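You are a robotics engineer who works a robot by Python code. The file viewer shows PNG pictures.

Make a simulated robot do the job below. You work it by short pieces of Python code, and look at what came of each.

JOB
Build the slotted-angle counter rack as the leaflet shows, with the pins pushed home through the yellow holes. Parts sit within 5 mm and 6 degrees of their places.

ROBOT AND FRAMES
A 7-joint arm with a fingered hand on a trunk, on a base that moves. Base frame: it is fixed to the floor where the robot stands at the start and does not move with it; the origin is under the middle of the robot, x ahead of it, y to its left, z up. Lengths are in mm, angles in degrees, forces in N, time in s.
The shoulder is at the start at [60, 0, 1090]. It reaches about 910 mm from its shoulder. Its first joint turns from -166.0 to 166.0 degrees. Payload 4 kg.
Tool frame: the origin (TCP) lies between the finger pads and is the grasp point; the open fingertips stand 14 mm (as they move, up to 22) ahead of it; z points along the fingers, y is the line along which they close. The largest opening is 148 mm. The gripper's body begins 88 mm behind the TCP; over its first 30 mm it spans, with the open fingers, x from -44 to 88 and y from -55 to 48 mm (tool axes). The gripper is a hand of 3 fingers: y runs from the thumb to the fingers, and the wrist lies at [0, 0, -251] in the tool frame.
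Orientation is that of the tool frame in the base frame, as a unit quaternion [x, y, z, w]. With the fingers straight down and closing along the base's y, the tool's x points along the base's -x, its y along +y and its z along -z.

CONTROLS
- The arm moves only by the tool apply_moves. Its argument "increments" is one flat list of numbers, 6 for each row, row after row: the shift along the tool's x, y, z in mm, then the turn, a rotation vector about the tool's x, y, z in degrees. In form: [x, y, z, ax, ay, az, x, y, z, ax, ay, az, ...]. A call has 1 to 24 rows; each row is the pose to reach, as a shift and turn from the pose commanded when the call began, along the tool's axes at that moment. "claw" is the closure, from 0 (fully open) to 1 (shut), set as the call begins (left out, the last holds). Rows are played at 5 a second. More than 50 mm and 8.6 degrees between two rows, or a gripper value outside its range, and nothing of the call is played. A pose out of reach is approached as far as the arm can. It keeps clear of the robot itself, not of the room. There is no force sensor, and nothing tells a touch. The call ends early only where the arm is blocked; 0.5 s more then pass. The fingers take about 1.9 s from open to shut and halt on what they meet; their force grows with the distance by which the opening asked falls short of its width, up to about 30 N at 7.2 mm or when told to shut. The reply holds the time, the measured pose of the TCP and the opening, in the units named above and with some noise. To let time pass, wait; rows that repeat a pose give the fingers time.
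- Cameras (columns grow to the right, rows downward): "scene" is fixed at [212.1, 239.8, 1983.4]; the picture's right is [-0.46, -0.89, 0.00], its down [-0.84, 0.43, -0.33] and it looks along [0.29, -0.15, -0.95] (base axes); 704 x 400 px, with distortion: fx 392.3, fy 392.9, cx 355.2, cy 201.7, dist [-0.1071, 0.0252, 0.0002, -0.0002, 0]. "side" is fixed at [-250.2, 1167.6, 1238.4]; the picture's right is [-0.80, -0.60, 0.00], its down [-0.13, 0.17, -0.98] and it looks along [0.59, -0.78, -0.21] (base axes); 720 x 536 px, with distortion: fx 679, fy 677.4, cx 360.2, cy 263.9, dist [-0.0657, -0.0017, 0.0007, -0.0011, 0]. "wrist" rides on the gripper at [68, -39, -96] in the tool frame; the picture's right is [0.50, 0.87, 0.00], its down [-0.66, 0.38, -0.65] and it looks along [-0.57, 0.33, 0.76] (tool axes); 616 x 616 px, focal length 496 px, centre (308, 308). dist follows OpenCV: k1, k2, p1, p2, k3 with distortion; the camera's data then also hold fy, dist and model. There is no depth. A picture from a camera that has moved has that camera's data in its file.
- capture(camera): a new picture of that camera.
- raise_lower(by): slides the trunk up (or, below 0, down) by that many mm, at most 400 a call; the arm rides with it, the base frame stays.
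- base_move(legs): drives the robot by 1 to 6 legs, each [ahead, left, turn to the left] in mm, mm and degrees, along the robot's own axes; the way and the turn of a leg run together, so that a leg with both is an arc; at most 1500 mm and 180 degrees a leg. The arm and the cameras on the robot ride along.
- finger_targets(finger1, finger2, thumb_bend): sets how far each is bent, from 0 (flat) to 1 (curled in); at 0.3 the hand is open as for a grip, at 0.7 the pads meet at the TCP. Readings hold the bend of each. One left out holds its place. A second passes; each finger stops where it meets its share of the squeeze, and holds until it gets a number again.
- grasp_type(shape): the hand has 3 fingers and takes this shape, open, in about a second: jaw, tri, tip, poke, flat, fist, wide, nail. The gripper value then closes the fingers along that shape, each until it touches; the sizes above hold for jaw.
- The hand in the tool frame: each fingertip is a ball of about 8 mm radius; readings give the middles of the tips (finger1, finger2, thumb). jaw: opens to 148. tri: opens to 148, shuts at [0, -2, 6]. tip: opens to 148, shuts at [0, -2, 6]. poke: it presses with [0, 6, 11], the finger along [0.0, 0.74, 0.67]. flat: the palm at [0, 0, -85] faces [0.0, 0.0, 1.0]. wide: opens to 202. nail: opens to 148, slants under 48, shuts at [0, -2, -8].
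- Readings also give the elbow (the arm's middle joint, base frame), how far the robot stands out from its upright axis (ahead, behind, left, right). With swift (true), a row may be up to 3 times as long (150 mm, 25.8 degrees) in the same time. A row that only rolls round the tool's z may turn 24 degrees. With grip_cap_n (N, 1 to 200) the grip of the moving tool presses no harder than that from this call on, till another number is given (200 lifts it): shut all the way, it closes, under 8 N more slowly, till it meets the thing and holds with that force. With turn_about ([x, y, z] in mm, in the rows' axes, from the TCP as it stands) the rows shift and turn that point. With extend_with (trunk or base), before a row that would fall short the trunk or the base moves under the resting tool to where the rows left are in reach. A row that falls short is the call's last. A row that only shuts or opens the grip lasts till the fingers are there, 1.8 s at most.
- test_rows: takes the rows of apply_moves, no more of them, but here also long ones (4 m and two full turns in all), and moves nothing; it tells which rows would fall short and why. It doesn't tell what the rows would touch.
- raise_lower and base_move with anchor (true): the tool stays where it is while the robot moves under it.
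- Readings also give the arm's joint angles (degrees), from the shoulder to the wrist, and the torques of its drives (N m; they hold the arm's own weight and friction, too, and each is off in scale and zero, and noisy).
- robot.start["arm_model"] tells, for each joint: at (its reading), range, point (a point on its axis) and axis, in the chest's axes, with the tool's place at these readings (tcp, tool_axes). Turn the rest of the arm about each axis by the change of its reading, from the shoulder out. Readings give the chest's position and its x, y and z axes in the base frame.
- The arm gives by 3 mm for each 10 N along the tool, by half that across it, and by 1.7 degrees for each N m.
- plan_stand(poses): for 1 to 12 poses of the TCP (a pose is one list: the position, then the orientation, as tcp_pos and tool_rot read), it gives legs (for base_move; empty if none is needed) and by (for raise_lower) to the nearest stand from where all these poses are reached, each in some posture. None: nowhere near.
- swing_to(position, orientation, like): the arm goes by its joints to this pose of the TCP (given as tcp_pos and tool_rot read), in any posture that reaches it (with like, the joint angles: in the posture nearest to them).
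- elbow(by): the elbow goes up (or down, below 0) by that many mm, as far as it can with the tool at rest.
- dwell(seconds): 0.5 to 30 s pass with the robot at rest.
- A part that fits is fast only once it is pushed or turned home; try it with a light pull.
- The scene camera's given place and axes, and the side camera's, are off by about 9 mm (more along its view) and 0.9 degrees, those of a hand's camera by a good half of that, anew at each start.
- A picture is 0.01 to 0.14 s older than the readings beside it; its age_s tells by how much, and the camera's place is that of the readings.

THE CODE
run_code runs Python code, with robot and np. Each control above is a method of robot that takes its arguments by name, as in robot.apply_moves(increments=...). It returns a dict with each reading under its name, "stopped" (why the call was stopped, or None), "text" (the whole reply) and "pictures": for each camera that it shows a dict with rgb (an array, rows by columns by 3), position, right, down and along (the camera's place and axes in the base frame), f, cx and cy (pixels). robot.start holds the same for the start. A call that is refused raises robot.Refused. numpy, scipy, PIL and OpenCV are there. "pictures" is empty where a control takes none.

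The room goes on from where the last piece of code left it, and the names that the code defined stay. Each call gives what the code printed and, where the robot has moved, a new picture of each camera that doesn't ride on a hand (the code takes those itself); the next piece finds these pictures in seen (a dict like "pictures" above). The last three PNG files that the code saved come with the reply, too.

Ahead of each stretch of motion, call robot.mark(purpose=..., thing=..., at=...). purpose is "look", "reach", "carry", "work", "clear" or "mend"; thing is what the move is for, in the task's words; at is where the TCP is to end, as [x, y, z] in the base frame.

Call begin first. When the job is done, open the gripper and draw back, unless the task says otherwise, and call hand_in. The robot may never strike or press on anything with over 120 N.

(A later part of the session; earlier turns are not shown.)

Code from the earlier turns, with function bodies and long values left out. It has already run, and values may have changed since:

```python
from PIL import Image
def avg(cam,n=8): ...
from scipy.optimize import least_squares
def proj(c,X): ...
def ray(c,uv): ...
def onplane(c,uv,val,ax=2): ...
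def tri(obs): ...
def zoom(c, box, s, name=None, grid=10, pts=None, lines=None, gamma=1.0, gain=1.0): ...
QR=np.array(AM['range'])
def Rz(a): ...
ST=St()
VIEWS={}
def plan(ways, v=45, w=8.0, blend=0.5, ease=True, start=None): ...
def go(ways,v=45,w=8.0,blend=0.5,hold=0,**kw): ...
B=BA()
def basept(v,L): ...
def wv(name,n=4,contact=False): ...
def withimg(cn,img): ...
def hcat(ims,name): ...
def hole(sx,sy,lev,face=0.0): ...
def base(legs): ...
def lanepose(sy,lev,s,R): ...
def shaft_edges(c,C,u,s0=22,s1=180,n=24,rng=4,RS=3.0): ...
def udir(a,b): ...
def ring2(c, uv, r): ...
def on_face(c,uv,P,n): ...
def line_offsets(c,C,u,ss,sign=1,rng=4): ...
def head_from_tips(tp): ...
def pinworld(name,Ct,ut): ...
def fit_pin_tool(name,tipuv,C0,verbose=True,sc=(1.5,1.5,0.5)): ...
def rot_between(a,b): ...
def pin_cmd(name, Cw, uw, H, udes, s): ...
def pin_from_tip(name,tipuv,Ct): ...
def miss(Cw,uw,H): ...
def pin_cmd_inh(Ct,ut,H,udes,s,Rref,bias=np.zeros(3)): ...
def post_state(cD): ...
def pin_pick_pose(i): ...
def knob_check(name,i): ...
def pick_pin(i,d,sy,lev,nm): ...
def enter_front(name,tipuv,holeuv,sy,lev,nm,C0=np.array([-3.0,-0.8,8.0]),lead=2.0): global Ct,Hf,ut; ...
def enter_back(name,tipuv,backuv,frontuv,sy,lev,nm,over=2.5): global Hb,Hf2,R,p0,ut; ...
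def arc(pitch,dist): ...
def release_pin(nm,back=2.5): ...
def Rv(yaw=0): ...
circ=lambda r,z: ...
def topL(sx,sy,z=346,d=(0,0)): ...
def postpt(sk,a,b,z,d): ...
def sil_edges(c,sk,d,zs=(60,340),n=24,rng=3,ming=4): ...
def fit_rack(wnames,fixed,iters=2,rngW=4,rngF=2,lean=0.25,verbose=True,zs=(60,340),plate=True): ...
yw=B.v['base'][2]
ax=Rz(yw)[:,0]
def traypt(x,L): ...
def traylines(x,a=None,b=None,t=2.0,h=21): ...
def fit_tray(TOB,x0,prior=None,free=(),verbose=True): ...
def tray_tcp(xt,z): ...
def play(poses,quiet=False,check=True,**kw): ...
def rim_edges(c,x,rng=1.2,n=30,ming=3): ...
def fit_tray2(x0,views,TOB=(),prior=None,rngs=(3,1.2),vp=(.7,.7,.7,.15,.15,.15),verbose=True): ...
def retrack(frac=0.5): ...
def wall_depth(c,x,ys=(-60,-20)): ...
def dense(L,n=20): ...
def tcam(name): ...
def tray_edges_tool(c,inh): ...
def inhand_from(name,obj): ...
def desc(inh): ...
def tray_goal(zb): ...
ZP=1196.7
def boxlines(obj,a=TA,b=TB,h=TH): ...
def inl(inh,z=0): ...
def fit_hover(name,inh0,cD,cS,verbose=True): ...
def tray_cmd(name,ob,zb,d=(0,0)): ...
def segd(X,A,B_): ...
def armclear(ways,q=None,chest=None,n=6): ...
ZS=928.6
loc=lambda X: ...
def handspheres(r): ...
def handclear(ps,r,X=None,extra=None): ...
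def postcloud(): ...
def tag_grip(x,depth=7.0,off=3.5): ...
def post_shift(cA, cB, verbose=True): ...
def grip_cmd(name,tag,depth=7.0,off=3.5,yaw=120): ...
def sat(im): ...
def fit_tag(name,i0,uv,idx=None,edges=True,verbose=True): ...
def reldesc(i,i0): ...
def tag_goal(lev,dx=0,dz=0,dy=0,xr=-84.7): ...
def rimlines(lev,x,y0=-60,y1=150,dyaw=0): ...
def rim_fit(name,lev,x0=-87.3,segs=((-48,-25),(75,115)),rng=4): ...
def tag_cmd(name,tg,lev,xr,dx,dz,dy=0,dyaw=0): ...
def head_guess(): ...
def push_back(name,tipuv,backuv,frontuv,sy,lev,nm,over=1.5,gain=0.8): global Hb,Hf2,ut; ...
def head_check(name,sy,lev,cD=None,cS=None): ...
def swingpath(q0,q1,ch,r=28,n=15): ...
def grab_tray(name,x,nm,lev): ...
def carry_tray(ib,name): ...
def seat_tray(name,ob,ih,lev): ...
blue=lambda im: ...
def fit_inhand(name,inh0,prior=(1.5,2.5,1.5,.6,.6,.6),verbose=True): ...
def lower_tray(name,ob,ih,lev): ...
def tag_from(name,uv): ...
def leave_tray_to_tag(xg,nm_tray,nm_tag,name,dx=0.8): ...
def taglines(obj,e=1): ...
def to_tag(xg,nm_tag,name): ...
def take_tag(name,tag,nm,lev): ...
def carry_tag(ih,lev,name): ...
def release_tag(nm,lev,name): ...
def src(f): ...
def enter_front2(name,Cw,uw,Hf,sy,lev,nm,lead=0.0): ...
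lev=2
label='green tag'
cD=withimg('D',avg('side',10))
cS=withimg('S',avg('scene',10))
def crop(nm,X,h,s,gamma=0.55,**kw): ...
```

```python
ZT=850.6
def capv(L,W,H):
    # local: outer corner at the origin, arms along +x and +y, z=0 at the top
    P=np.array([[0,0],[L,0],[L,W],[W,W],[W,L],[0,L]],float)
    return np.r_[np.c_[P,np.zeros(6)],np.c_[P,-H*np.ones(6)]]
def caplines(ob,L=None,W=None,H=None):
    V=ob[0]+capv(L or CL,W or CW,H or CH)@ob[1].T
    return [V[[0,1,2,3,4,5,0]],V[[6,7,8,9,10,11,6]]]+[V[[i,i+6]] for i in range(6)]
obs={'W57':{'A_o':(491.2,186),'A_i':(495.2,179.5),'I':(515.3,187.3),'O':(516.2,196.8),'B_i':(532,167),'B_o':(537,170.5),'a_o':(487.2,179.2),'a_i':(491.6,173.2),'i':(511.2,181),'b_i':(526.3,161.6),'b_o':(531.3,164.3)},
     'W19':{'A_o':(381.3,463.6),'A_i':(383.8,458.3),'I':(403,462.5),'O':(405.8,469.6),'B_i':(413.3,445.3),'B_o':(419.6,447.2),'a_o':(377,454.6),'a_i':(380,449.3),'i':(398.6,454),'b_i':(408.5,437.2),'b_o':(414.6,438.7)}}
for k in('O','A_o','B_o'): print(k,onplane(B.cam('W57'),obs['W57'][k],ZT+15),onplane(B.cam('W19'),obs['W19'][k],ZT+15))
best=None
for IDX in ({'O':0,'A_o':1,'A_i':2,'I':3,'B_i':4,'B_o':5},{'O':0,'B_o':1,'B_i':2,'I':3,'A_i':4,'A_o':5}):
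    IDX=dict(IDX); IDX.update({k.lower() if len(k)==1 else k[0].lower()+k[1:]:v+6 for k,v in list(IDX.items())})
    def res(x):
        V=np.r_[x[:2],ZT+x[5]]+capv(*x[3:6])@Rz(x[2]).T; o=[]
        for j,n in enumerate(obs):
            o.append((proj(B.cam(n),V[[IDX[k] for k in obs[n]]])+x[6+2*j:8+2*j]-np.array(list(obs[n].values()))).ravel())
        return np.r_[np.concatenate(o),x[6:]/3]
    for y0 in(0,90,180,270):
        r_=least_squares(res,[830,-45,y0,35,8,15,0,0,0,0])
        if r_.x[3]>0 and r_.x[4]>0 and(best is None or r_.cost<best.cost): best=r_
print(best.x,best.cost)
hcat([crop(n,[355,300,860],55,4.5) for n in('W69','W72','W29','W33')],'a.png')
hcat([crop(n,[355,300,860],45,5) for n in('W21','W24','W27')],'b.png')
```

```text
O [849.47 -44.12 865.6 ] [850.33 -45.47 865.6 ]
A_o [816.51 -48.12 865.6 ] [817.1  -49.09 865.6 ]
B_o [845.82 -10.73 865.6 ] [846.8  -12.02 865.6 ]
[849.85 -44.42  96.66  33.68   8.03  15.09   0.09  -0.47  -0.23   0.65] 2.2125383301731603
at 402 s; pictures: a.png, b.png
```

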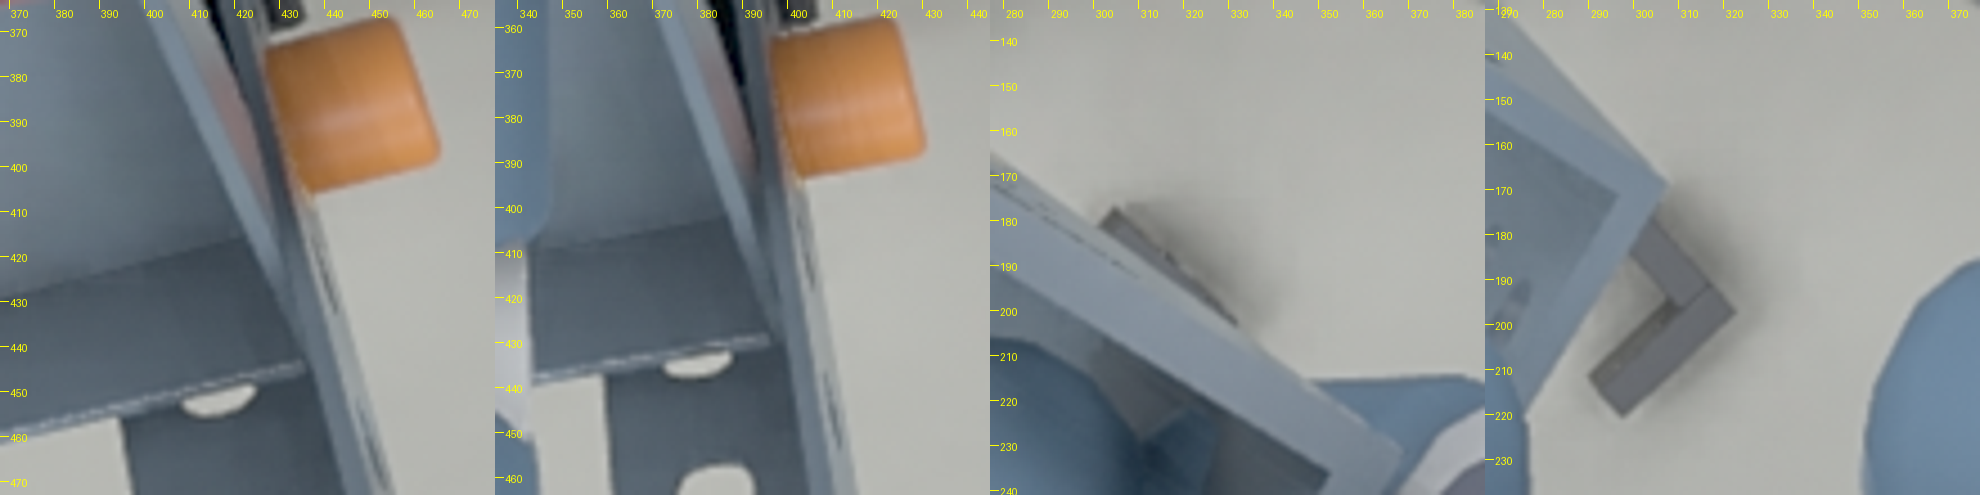

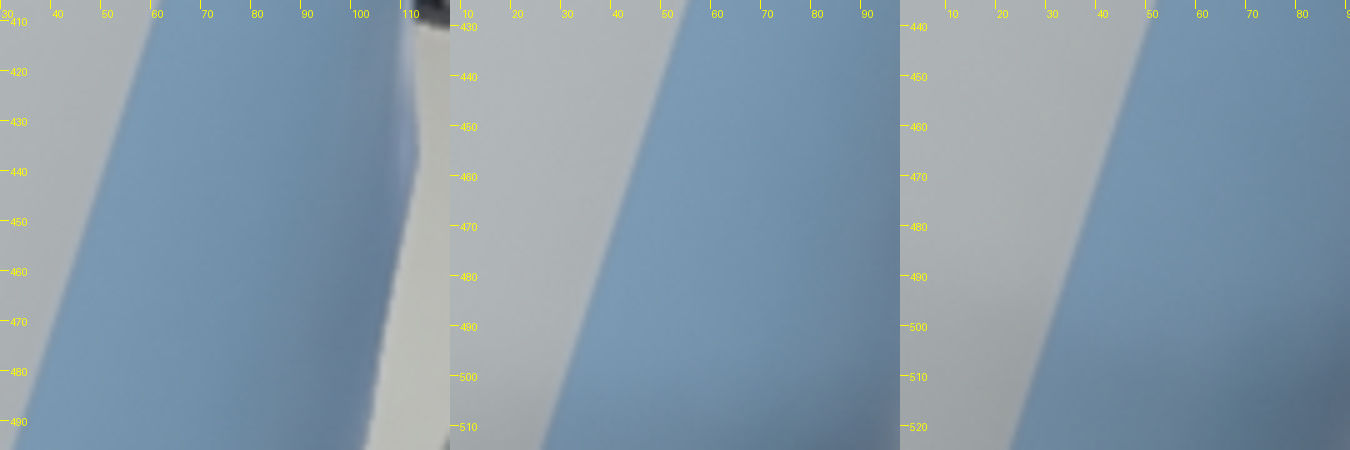

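```python
CL,CW,CH=33.7,8.0,15.1
cap2=(np.array([849.85,-44.42,ZT+CH]),Rz(96.66))
V=capv(CL,CW,CH)
print(onplane(cS,(315,300.3),ZT+CH),onplane(cS,(312.2,287.3),ZT+CH),onplane(cS,(327.3,297.8),ZT+CH),onplane(cD,(377.5,356),ZT))
print([onplane(B.cam('W33'),uv,ZT+CH) for uv in[(322.8,197.3),(297.8,220.7)]])
def res(x):
    Vw=np.r_[x[:2],ZT+CH]+V@Rz(x[2]).T
    return np.r_[(proj(cD,Vw[[6,1,5,7,11]])-[(377.4,356.1),(392.3,342),(364,341.8),(392.1,351.6),(364.2,351.2)]).ravel(),(proj(B.cam('W33'),Vw[[0,1]])-[(322.8,197.3),(297.8,220.7)]).ravel()*0]
r_=least_squares(res,[350,310,-110]); print(r_.x,r_.fun.round(1))
cap1=(np.r_[r_.x[:2],ZT+CH],Rz(r_.x[2]))
hcat([crop(cD,cap1[0],22,12,lines=caplines(cap1)),crop(cS,cap1[0],18,15,lines=caplines(cap1)),crop('W33',cap1[0],40,7,lines=caplines(cap1))],'a.png')
zoom(B.cam('W5'),(0,60,200,300),4,'b.png',gamma=0.5,lines=caplines(cap1))
```

```text
[367.54 306.76 865.7 ] [403.52 297.98 865.7 ] [357.81 273.3  865.7 ] [369.84 302.75 850.6 ]
[array([366.12, 306.22, 865.7 ]), array([399.04, 298.14, 865.7 ])]
[ 370.56  301.67 -101.69] [ 0.1 -0.4 -0.2  0.8  0.2  0.6 -0.1 -0.4  0.  -0.5 -0.   0.  -0.  -0. ]
at 402 s; pictures: a.png, b.png
```

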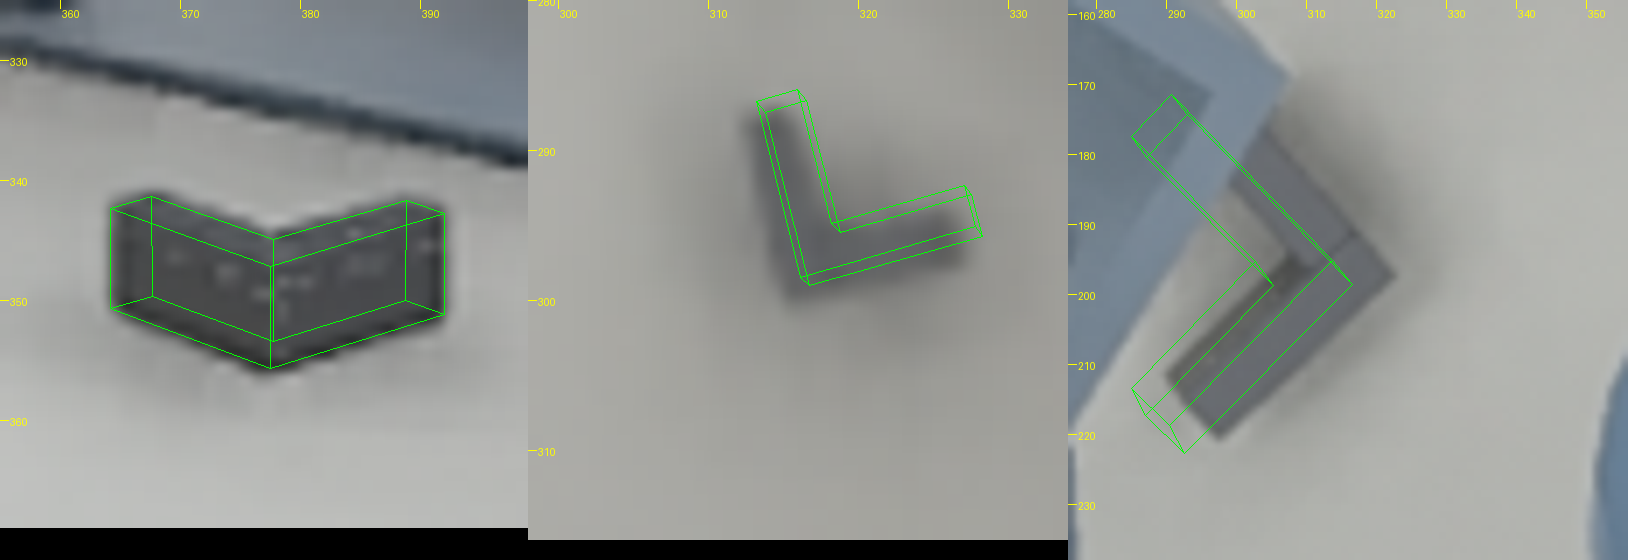

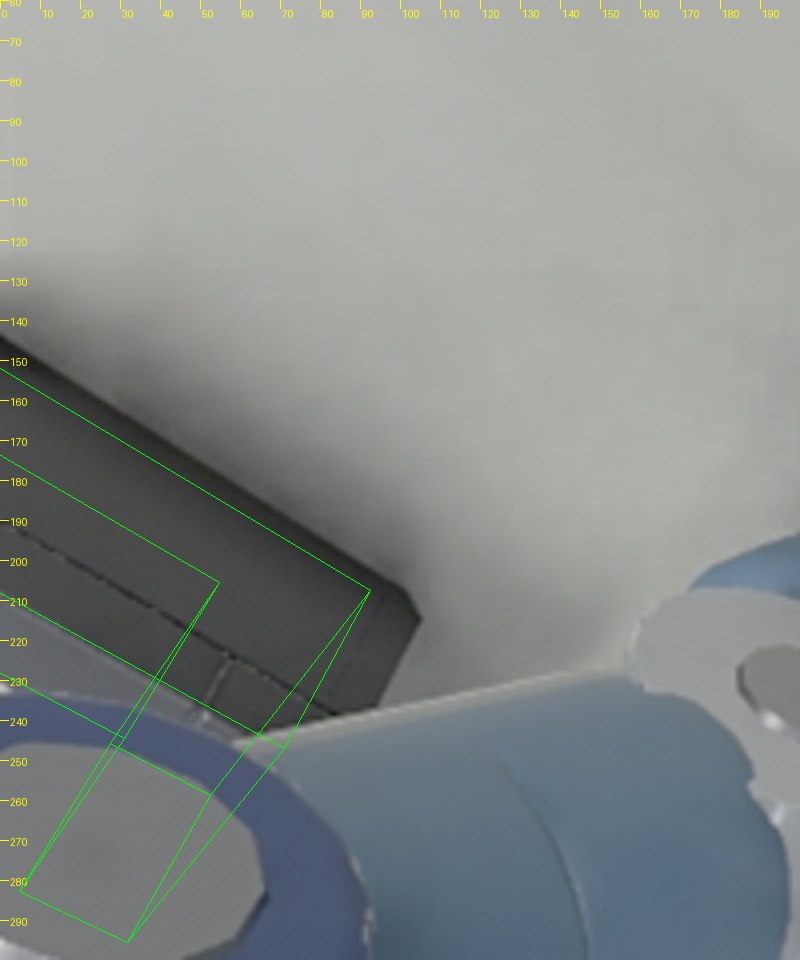

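```python
cap1=(np.array([366.5,306,ZT+CH]),Rz(-103.8))
def gridlines(z,xs,ys): return [np.array([[x,y,z] for y in np.linspace(ys[0],ys[-1],30)]) for x in xs]+[np.array([[x,y,z] for x in np.linspace(xs[0],xs[-1],30)]) for y in ys]
zoom(cS,(380,0,704,400),3.2,'a.png',grid=20,gamma=0.7,lines=gridlines(0,np.arange(-250,1501,250),np.arange(-1500,1,250)))
for nm,uv,z in[('table RF',(538.5,203),ZT),('table RB',(443,75),ZT),('table LF',(245,373),ZT),('table LB',(190,247),ZT),('bin foot',(478,90),0),('bin foot2',(460,75),0),('wall a',(512,63),0),('wall b',(640,225),0),('wall c',(704,300),0),('bucket',(655,330),0),('cab a',(70,165),0),('cab b',(400,20),0),('cab c',(250,100),0)]:
    print(nm,onplane(cS,uv,z).round())
c0S=robot.start['pictures']['scene']; Image.fromarray(c0S['rgb']).resize((1408,800),Image.LANCZOS).save('b.png')
zoom(cD,(280,180,720,536),3,'c.png',grid=20,gamma=0.8,lines=gridlines(0,np.arange(0,1501,250),np.arange(-1250,-249,250)))
```

```text
table RF [ 307. -428.  851.]
table RB [ 850. -421.  851.]
table LF [282. 563. 851.]
table LB [683. 575. 851.]
bin foot [ 1144. -1054.     0.]
bin foot2 [ 1288. -1018.     0.]
wall a [ 1215. -1369.     0.]
wall b [    4. -1375.     0.]
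wall c [ -486. -1420.    -0.]
bucket [ -463. -1077.     0.]
cab a [1862. 1329.    0.]
cab b [1848. -917.    0.]
cab c [1734.  195.    0.]
at 402 s; pictures: a.png, b.png, c.png
```

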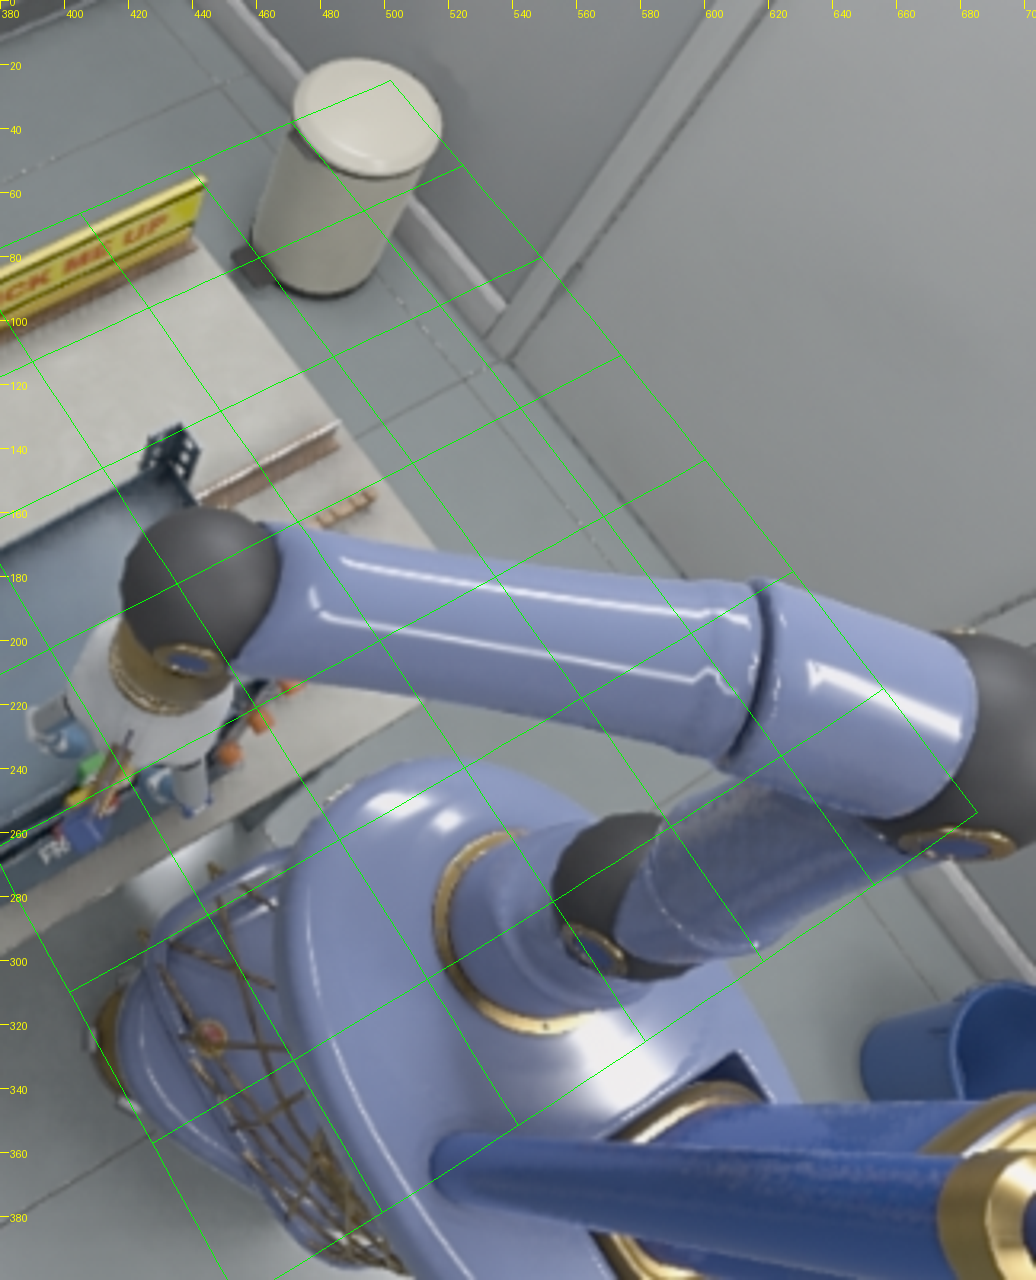

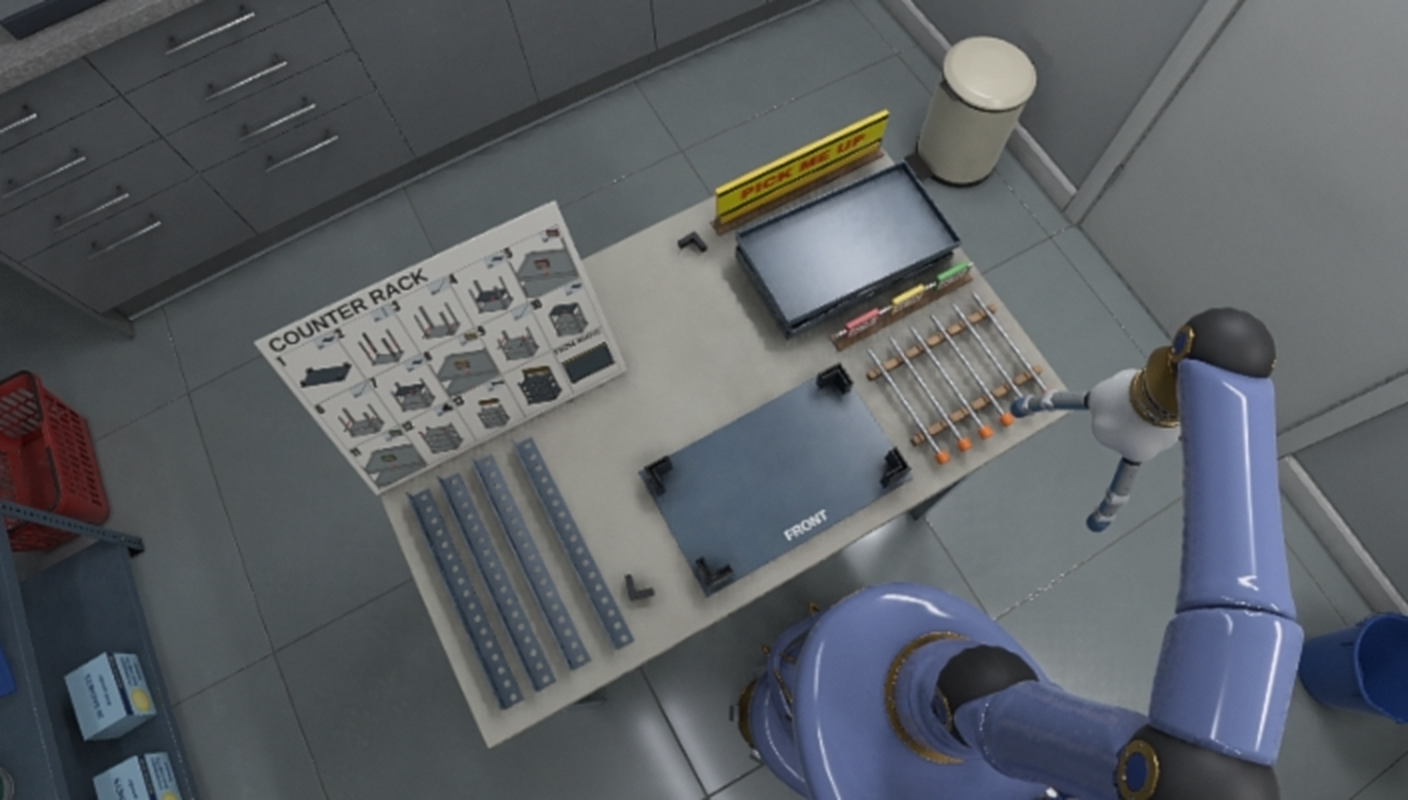

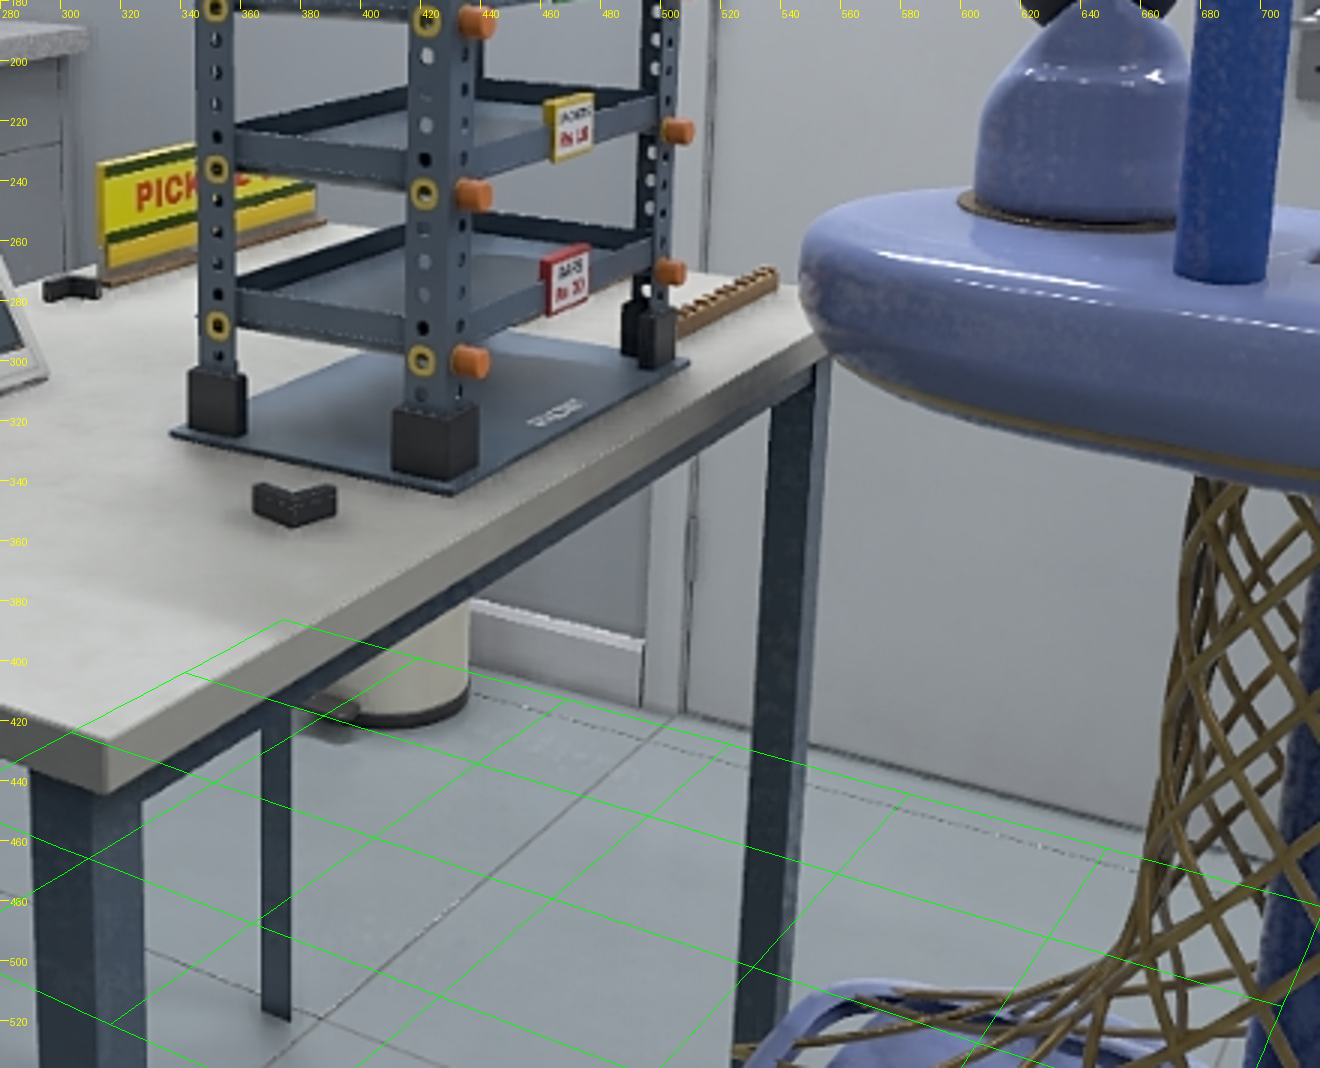

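```python
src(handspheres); print(ST.last['stands out'])
for X in ([843,-86,915],[843,-400,915]):
    X=np.array(X,float); o=[]
    for nm in VIEWS:
        try: c=B.cam(nm)
        except Exception: continue
        dz=(X-c['position'])@np.array(c['along'])
        if dz>30:
            uv=proj(c,X)[0]
            if (uv>25).all() and (uv<590).all() and dz<560: o.append((nm,int(dz)))
    print(o)
hcat([crop('W57',[843,-86,905],70,4.6,gamma=0.8),crop('W19',[843,-86,905],70,4.6,gamma=0.8),crop('W56',[843,-86,905],50,6.4,gamma=0.8)],'a.png')
hcat([crop('W107',[843,-400,905],60,5.3,gamma=0.8),crop('W57',[843,-400,905],60,5.3,gamma=0.8),crop(cD,[843,-86,905],35,9,gamma=0.8)],'b.png')
```

```text
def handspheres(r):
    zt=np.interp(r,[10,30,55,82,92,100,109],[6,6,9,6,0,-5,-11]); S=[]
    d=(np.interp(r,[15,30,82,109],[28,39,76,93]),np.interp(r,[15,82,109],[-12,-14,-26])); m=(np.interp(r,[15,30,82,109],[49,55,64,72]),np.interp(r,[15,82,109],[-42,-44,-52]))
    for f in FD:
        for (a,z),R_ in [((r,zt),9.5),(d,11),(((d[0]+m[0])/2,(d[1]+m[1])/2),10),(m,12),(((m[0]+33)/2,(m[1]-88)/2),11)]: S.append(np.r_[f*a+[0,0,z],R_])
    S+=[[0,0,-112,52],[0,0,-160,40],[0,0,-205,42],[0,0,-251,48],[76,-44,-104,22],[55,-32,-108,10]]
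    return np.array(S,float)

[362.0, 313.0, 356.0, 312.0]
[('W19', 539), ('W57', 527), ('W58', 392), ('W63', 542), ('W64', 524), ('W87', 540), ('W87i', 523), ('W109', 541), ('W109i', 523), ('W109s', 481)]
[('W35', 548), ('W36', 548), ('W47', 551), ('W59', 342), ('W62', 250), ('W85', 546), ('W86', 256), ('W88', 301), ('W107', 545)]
at 402 s; pictures: a.png, b.png
```

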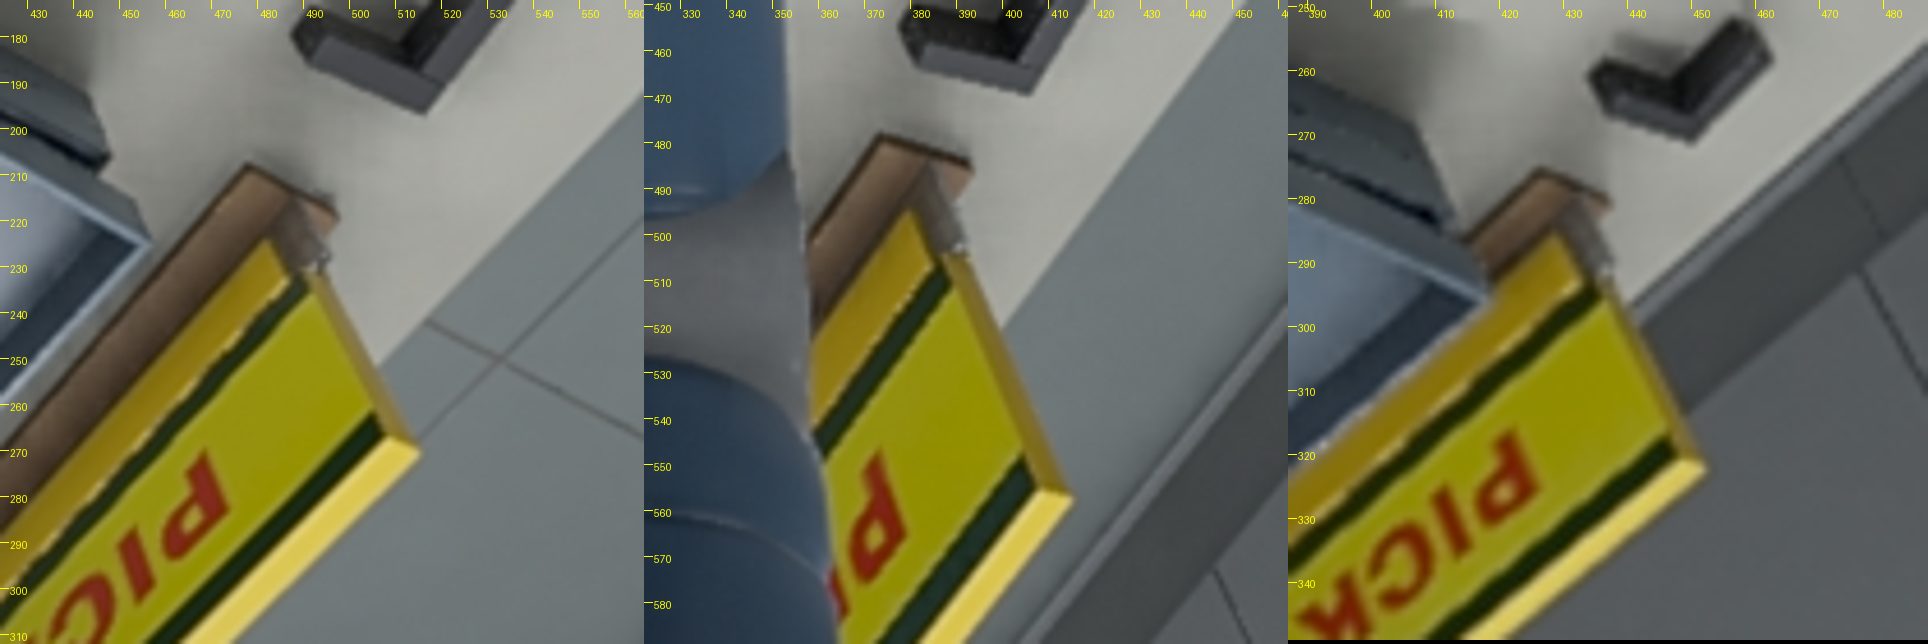

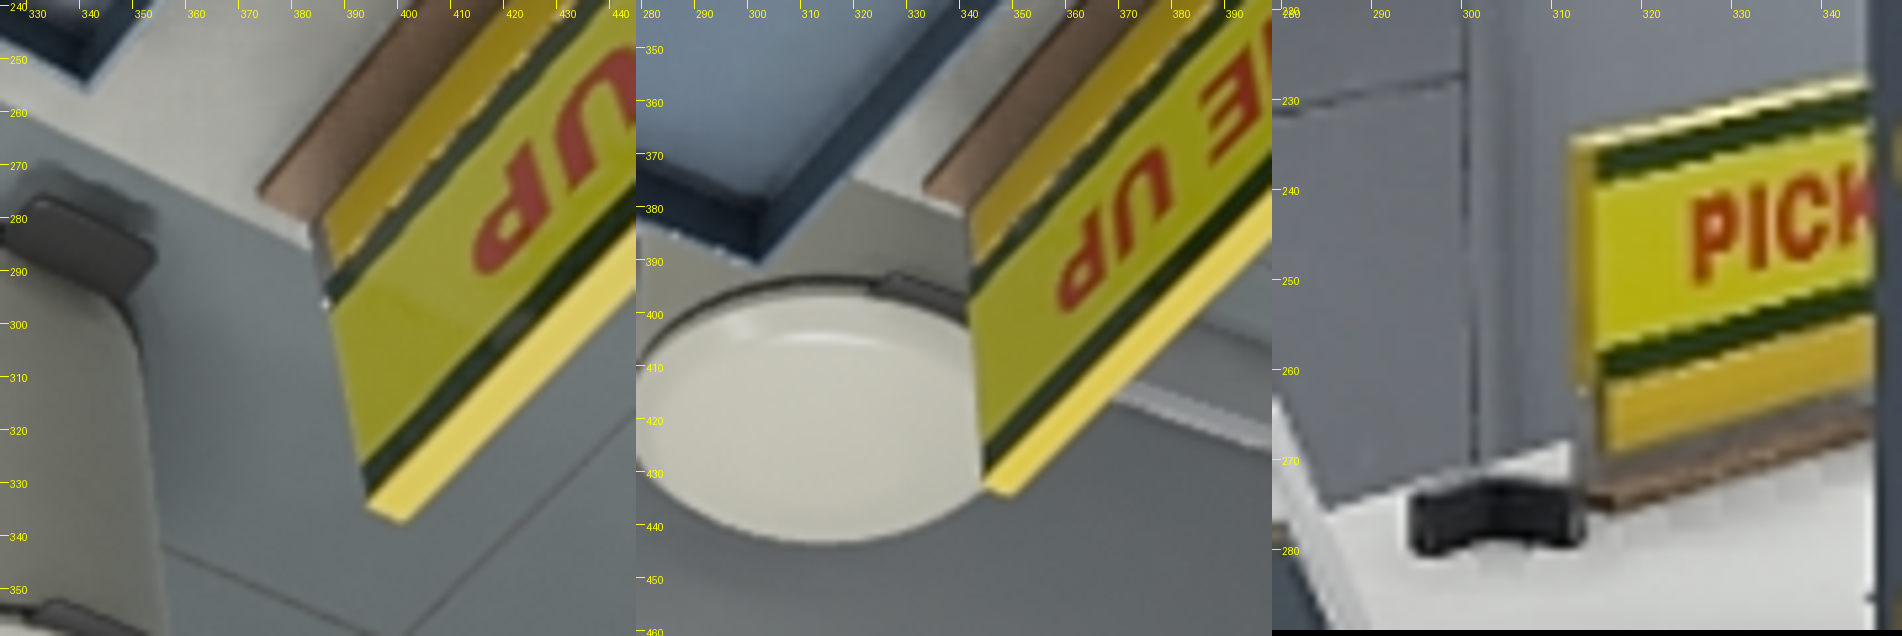

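```python
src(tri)
def tri2(ob):
    A=np.zeros((3,3)); b=np.zeros(3)
    for n,uv in ob:
        c=B.cam(n) if isinstance(n,str) else n; o,v=ray(c,uv); M=np.eye(3)-np.outer(v,v); A+=M; b+=M@o
    X=np.linalg.solve(A,b); return X.round(1),[np.round(proj(B.cam(n) if isinstance(n,str) else n,X)[0]-uv,1) for n,uv in ob]
print('top FL',tri2([('W57',(508,266.5)),('W19',(408,555)),('W56',(447.7,320.5)),(cD,(315,235.3))]))
print('top BL',tri2([('W57',(515.7,270.5)),('W19',(415.7,557)),('W56',(452.3,322.3)),(cD,(312,234.5))]))
print('top FR',tri2([('W57',(344.3,432.3)),('W107',(394.1,334.5))]))
print('top BR',tri2([('W57',(350,435)),('W107',(401.3,337.6))]))
print('bot FL',tri2([('W57',(481.8,223.5)),('W19',(379.6,494.3)),('W56',(429,285.2)),(cD,(316.3,269.2))]))
print('rail FL',tri2([('W57',(477.8,208.5)),('W19',(373.8,479)),('W56',(426.3,275.8))]))
hcat([crop('W58',[843,-86,895],50,9,gamma=0.8),crop('W62',[843,-400,880],70,6.5,gamma=0.8)],'a.png')
hcat([crop('W86',[843,-400,890],70,6.5,gamma=0.8),crop('W59',[843,-400,890],60,7.5,gamma=0.8)],'b.png')
```

```text
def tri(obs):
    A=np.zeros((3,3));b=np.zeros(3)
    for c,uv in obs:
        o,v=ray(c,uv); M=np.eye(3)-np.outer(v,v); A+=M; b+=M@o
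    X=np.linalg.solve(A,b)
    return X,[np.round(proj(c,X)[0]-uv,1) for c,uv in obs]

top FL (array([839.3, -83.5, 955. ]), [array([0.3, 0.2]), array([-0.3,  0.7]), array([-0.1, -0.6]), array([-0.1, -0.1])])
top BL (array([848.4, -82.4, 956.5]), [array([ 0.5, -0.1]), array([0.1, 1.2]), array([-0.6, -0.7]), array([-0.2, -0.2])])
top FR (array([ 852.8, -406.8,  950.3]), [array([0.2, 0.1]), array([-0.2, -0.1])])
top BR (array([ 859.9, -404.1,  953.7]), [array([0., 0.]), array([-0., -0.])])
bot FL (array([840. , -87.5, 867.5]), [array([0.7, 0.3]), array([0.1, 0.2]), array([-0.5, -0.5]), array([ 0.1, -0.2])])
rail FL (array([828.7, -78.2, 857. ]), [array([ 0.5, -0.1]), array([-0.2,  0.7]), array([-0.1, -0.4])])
at 402 s; pictures: a.png, b.png
```

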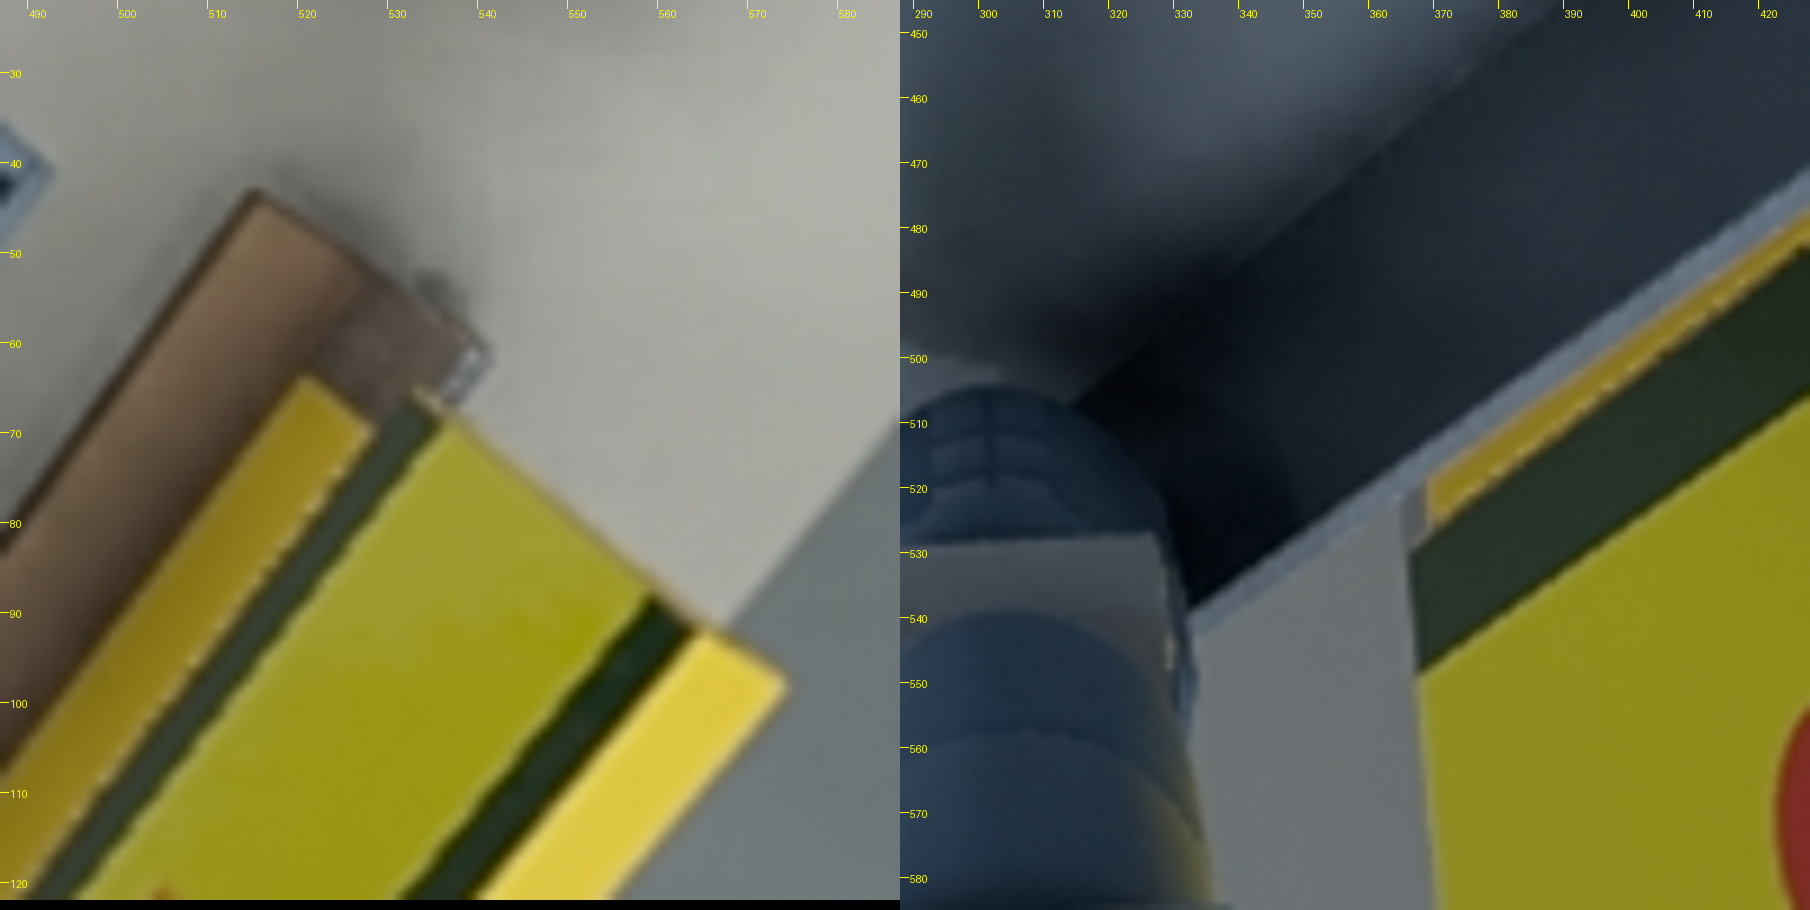

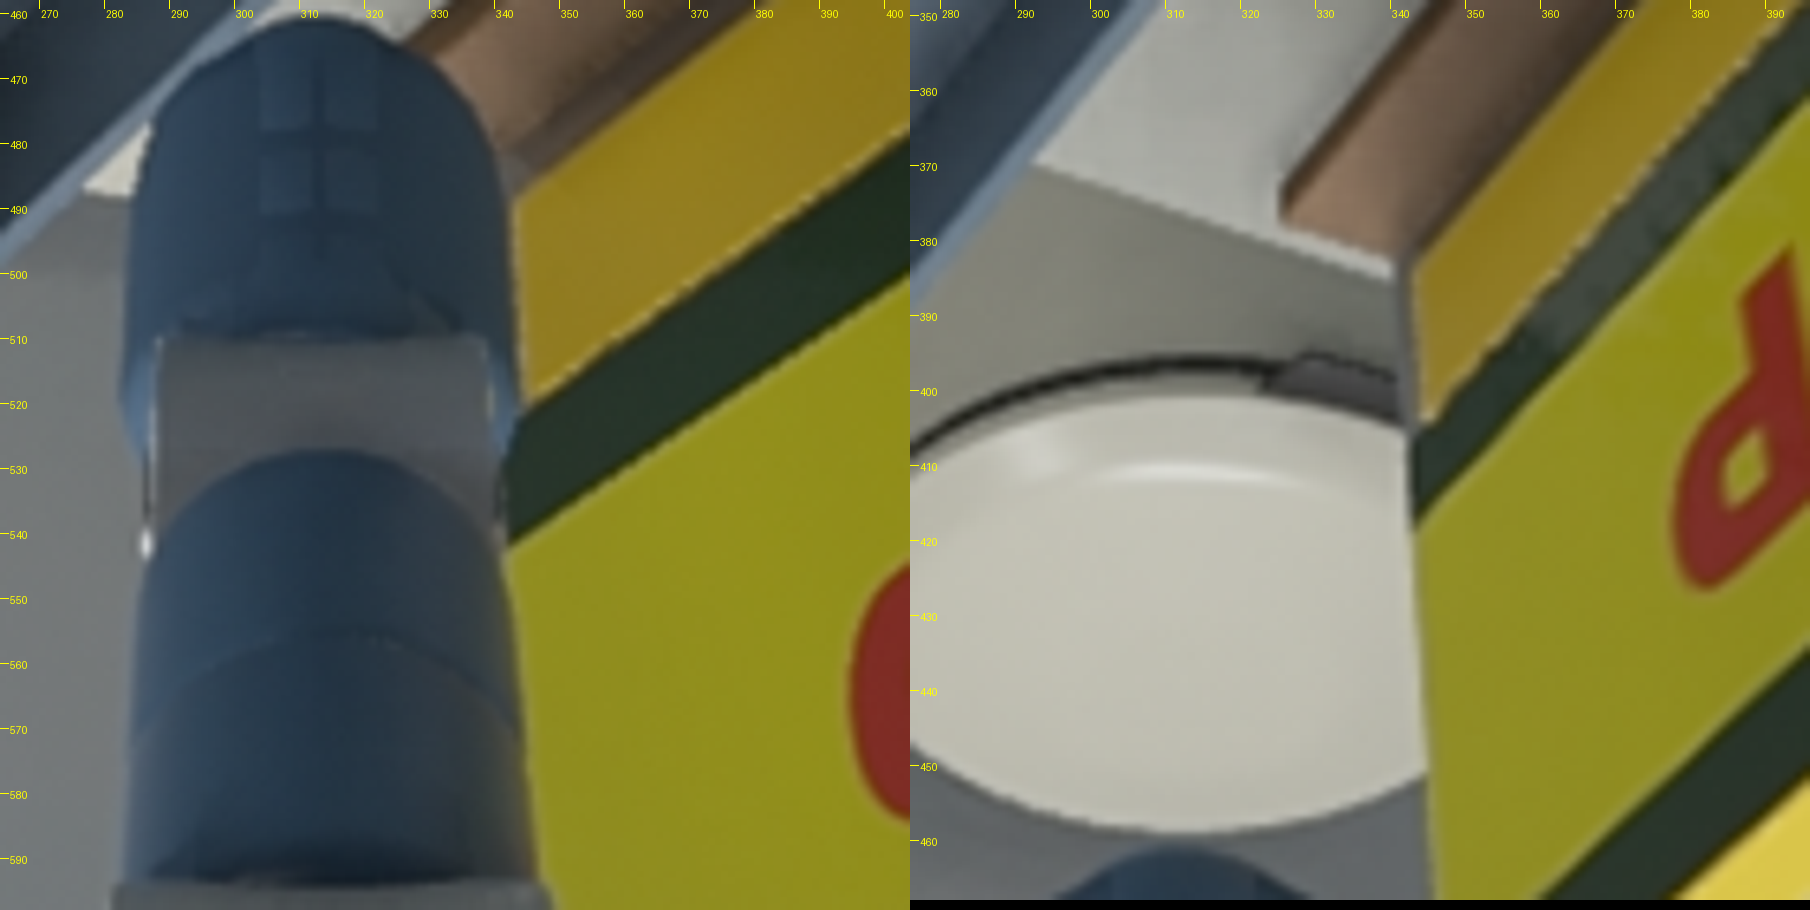

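```python
def cap_grip(cap,arm,s=20.5,zt=0.2):
    # thumb inside the L, two fingers on the outer face of one arm
    yawc=np.degrees(np.arctan2(cap[1][1,0],cap[1][0,0]))
    if arm=='x': L=np.array([s,CW/2-3.5,zt]); R=Rv(yawc-90)
    else: L=np.array([CW/2-3.5,s,zt]); R=Rv(yawc+180)
    return cap[0]+cap[1]@L,R
CO=2.8; CD=11.5
def cap_goal(sy,dz=0,d=(0,0)):
    P=basept(B.v,[-90.1-CO+d[0],sy*(160.2+CO)+d[1],0])[0]; P[2]=ZP+CH-CD+dz
    return P,Rz(yw+(0 if sy<0 else -90))
def rackcloud():
    X=[postcloud()]
    for lev in range(3):
        g=tray_goal(ZS+100*lev)
        for l in boxlines(g): X.append(np.concatenate([np.linspace(a,b,25) for a,b in zip(l[:-1],l[1:])]))
        for sy in(-1,1): X.append(np.array([hole(-1,sy,lev)-ax*16+[0,a,b] for a in(-9,9) for b in(-9,9)]+[hole(1,sy,lev)+ax*16]))
    return np.concatenate(X)
RC=rackcloud()
pg,Rg=cap_grip(cap1,'y'); print(pg,np.round(Rg,2))
pl,Rl=cap_grip(cap_goal(1),'y'); print(pl)
print(handclear([(pg+[0,0,z],Rg) for z in(0,50,100,200,300,380)],28,X=RC))
q=np.array(ST.last['joint angles']); ch=np.array(ST.last['chest position']); print(QR)
for d_ in([-30,330,0],[-60,400,0],[-30,460,0]):
    print(d_); armclear([(np.array([380,315,1230.]),Rg),(pg+[0,8,200],Rg),(pg,Rg),(pg+[0,0,300],Rg),(pl+[0,0,30],Rl),(pl,Rl)],q=q,chest=ch+d_)
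```

```text
[386.29 300.62 865.9 ] [[-0.97  0.24  0.  ]
 [ 0.24  0.97  0.  ]
 [ 0.    0.   -1.  ]]
[ 354.5   198.39 1200.5 ]
[(40, 13), (40, 13), (40, 13), (40, 13), (42, 13), (80, 10)]
[[-164.  164.]
 [ -84.  118.]
 [-147.  147.]
 [   2.  147.]
 [-164.  164.]
 [-115.  115.]
 [-172.  172.]]
[-30, 330, 0]
[ 380.  315. 1230.] q [ -8.   3.  28.  94.  -2.  83. -41.] ik 0.0 axis dist upper/fore [269. 294.] elbow [ 114.  128. 1482.]
[ 386.  309. 1066.] q [ -8.  11.  27. 115.  -6.  55. -38.] ik 0.0 axis dist upper/fore [254. 165.] elbow [ 159.  135. 1472.]
[386. 301. 866.] q [-18.  36.  16. 123. -23.  23. -24.] ik 0.0 axis dist upper/fore [178.  66.] elbow [ 277.  184. 1400.]
[ 386.  301. 1166.] q [ -3.   4.  30. 104.  -2.  72. -43.] ik 0.0 axis dist upper/fore [203.  78.] elbow [ 120.  125. 1482.]
[ 355.  198. 1230.] q [  5. -10.  19. 107.   3.  83. -78.] ik 0.0 axis dist upper/fore [272. 247.] elbow [  39.  119. 1485.]
[ 355.  198. 1200.] q [  4. -10.  19. 112.   3.  77. -78.] ik 0.0 axis dist upper/fore [280. 254.] elbow [  41.  118. 1486.]
[-60, 400, 0]
[ 380.  315. 1230.] q [ -2.   2.  20.  95.  -1.  83. -53.] ik 0.0 axis dist upper/fore [293. 300.] elbow [  80.  189. 1483.]
[ 386.  309. 1066.] q [ -3.  10.  20. 116.  -4.  55. -51.] ik 0.0 axis dist upper/fore [278. 166.] elbow [ 127.  191. 1474.]
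[386. 301. 866.] q [-10.  35.  11. 124. -18.  22. -41.] ik 0.0 axis dist upper/fore [198.  79.] elbow [ 254.  220. 1402.]
[ 386.  301. 1166.] q [  2.   3.  23. 105.  -1.  72. -55.] ik 0.0 axis dist upper/fore [225.  88.] elbow [  89.  187. 1482.]
[ 355.  198. 1230.] q [ 10.  -7.  13. 104.   2.  83. -89.] ik 0.0 axis dist upper/fore [294. 247.] elbow [  29.  183. 1487.]
[ 355.  198. 1200.] q [  9.  -7.  12. 109.   1.  77. -89.] ik 0.0 axis dist upper/fore [303. 254.] elbow [  31.  183. 1487.]
[-30, 460, 0]
[ 380.  315. 1230.] q [ -3.  -6.  10. 104.   1.  82. -63.] ik 0.0 axis dist upper/fore [273. 304.] elbow [  63.  241. 1487.]
[ 386.  309. 1066.] q [ -3.   2.  10. 125.  -1.  53. -63.] ik 0.0 axis dist upper/fore [265. 166.] elbow [ 114.  243. 1483.]
[386. 301. 866.] q [ -7.  31.   5. 133. -10.  16. -55.] ik 0.0 axis dist upper/fore [196.  94.] elbow [ 268.  262. 1417.]
[ 386.  301. 1166.] q [  2.  -5.  13. 113.   1.  71. -66.] ik 0.0 axis dist upper/fore [221.  97.] elbow [  74.  242. 1487.]
[ 355.  198. 1230.] q [  6. -12.  -0. 109.  -0.  83. -99.] ik 0.0 axis dist upper/fore [275. 247.] elbow [  32.  238. 1485.]
[ 355.  198. 1200.] q [  4. -12.  -2. 114.  -0.  78. -98.] ik 0.0 axis dist upper/fore [275. 254.] elbow [  33.  235. 1485.]
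at 402 s; pictures: none, as the robot has not moved
```

```python
label='left cap'
robot.mark(purpose='reach',thing=label,at=list(np.round(pg)))
r=go([(np.array([352,40,1246.]),Rv(14))],v=30,w=8)
r=base([[-30.,460.,0]])
ways=[(np.array([378,335,1130.]),Rv(62)),(pg+[0,2,130],Rg),(pg+[0,0,44],Rg)]
armclear(ways); ps=plan(ways,v=42,w=8,blend=0.5); hc=handclear(ps,30,X=RC); print(hc); assert min(h[0] for h in hc)>25
r=play(ps,claw=0.80); print(r['fingertips'])
wv('W115',n=5)
zoom(B.cam('W115'),(170,20,450,340),3.6,'a.png',grid=10,lines=caplines(cap1),gamma=0.55)
```

```text
t=403.4 stop=None tcp=[ 353.    42.2 1247.2] err=[1.  2.2 1.2] rot_err=[-0.16 -0.02 -0.03] w=45.7 q=[-14.   2.  32.  92.  -1.  86.  33.]
t=407.4 stop=None tcp=[ 318.1  500.8 1248.5] err=[0. 0. 0.] rot_err=[0. 0. 0.] w=45.7 q=[-14.   2.  32.  92.  -1.  86.  33.]
[5.1, 236.2, 0.2] [1.1, 234.0, 1148.6] [1.0, 0.0052, 0.0]
[ 378.  335. 1130.] q [ -1.  -2.  16. 117.   1.  65. -45.] ik 0.0 axis dist upper/fore [275. 231.] elbow [  84.  245. 1486.]
[386. 303. 996.] q [  1.  11.  14. 130.  -4.  40. -60.] ik 0.0 axis dist upper/fore [253. 119.] elbow [ 160.  241. 1472.]
[386. 301. 910.] q [ -2.  24.  11. 133. -11.  24. -55.] ik 0.0 axis dist upper/fore [219.  96.] elbow [ 231.  247. 1441.]
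[(257, 8), (232, 8), (209, 13), (172, 13), (138, 13), (107, 13), (79, 13), (65, 13), (54, 13), (45, 13), (41, 13), (40, 13), (40, 13)]
t=410.4 stop=None tcp=[387.4 301.9 907.7] err=[ 1.11  1.28 -2.2 ] rot_err=[ 0.11 -0.01 -0.09] w=41.1 q=[ -3.  24.  10. 133. -10.  24. -55.]
[[24.0, 13.8, 5.6], [-24.1, 13.8, 5.6], [-0.2, -28.1, 6.1]]
at 410 s; pictures: scene, side, a.png
```

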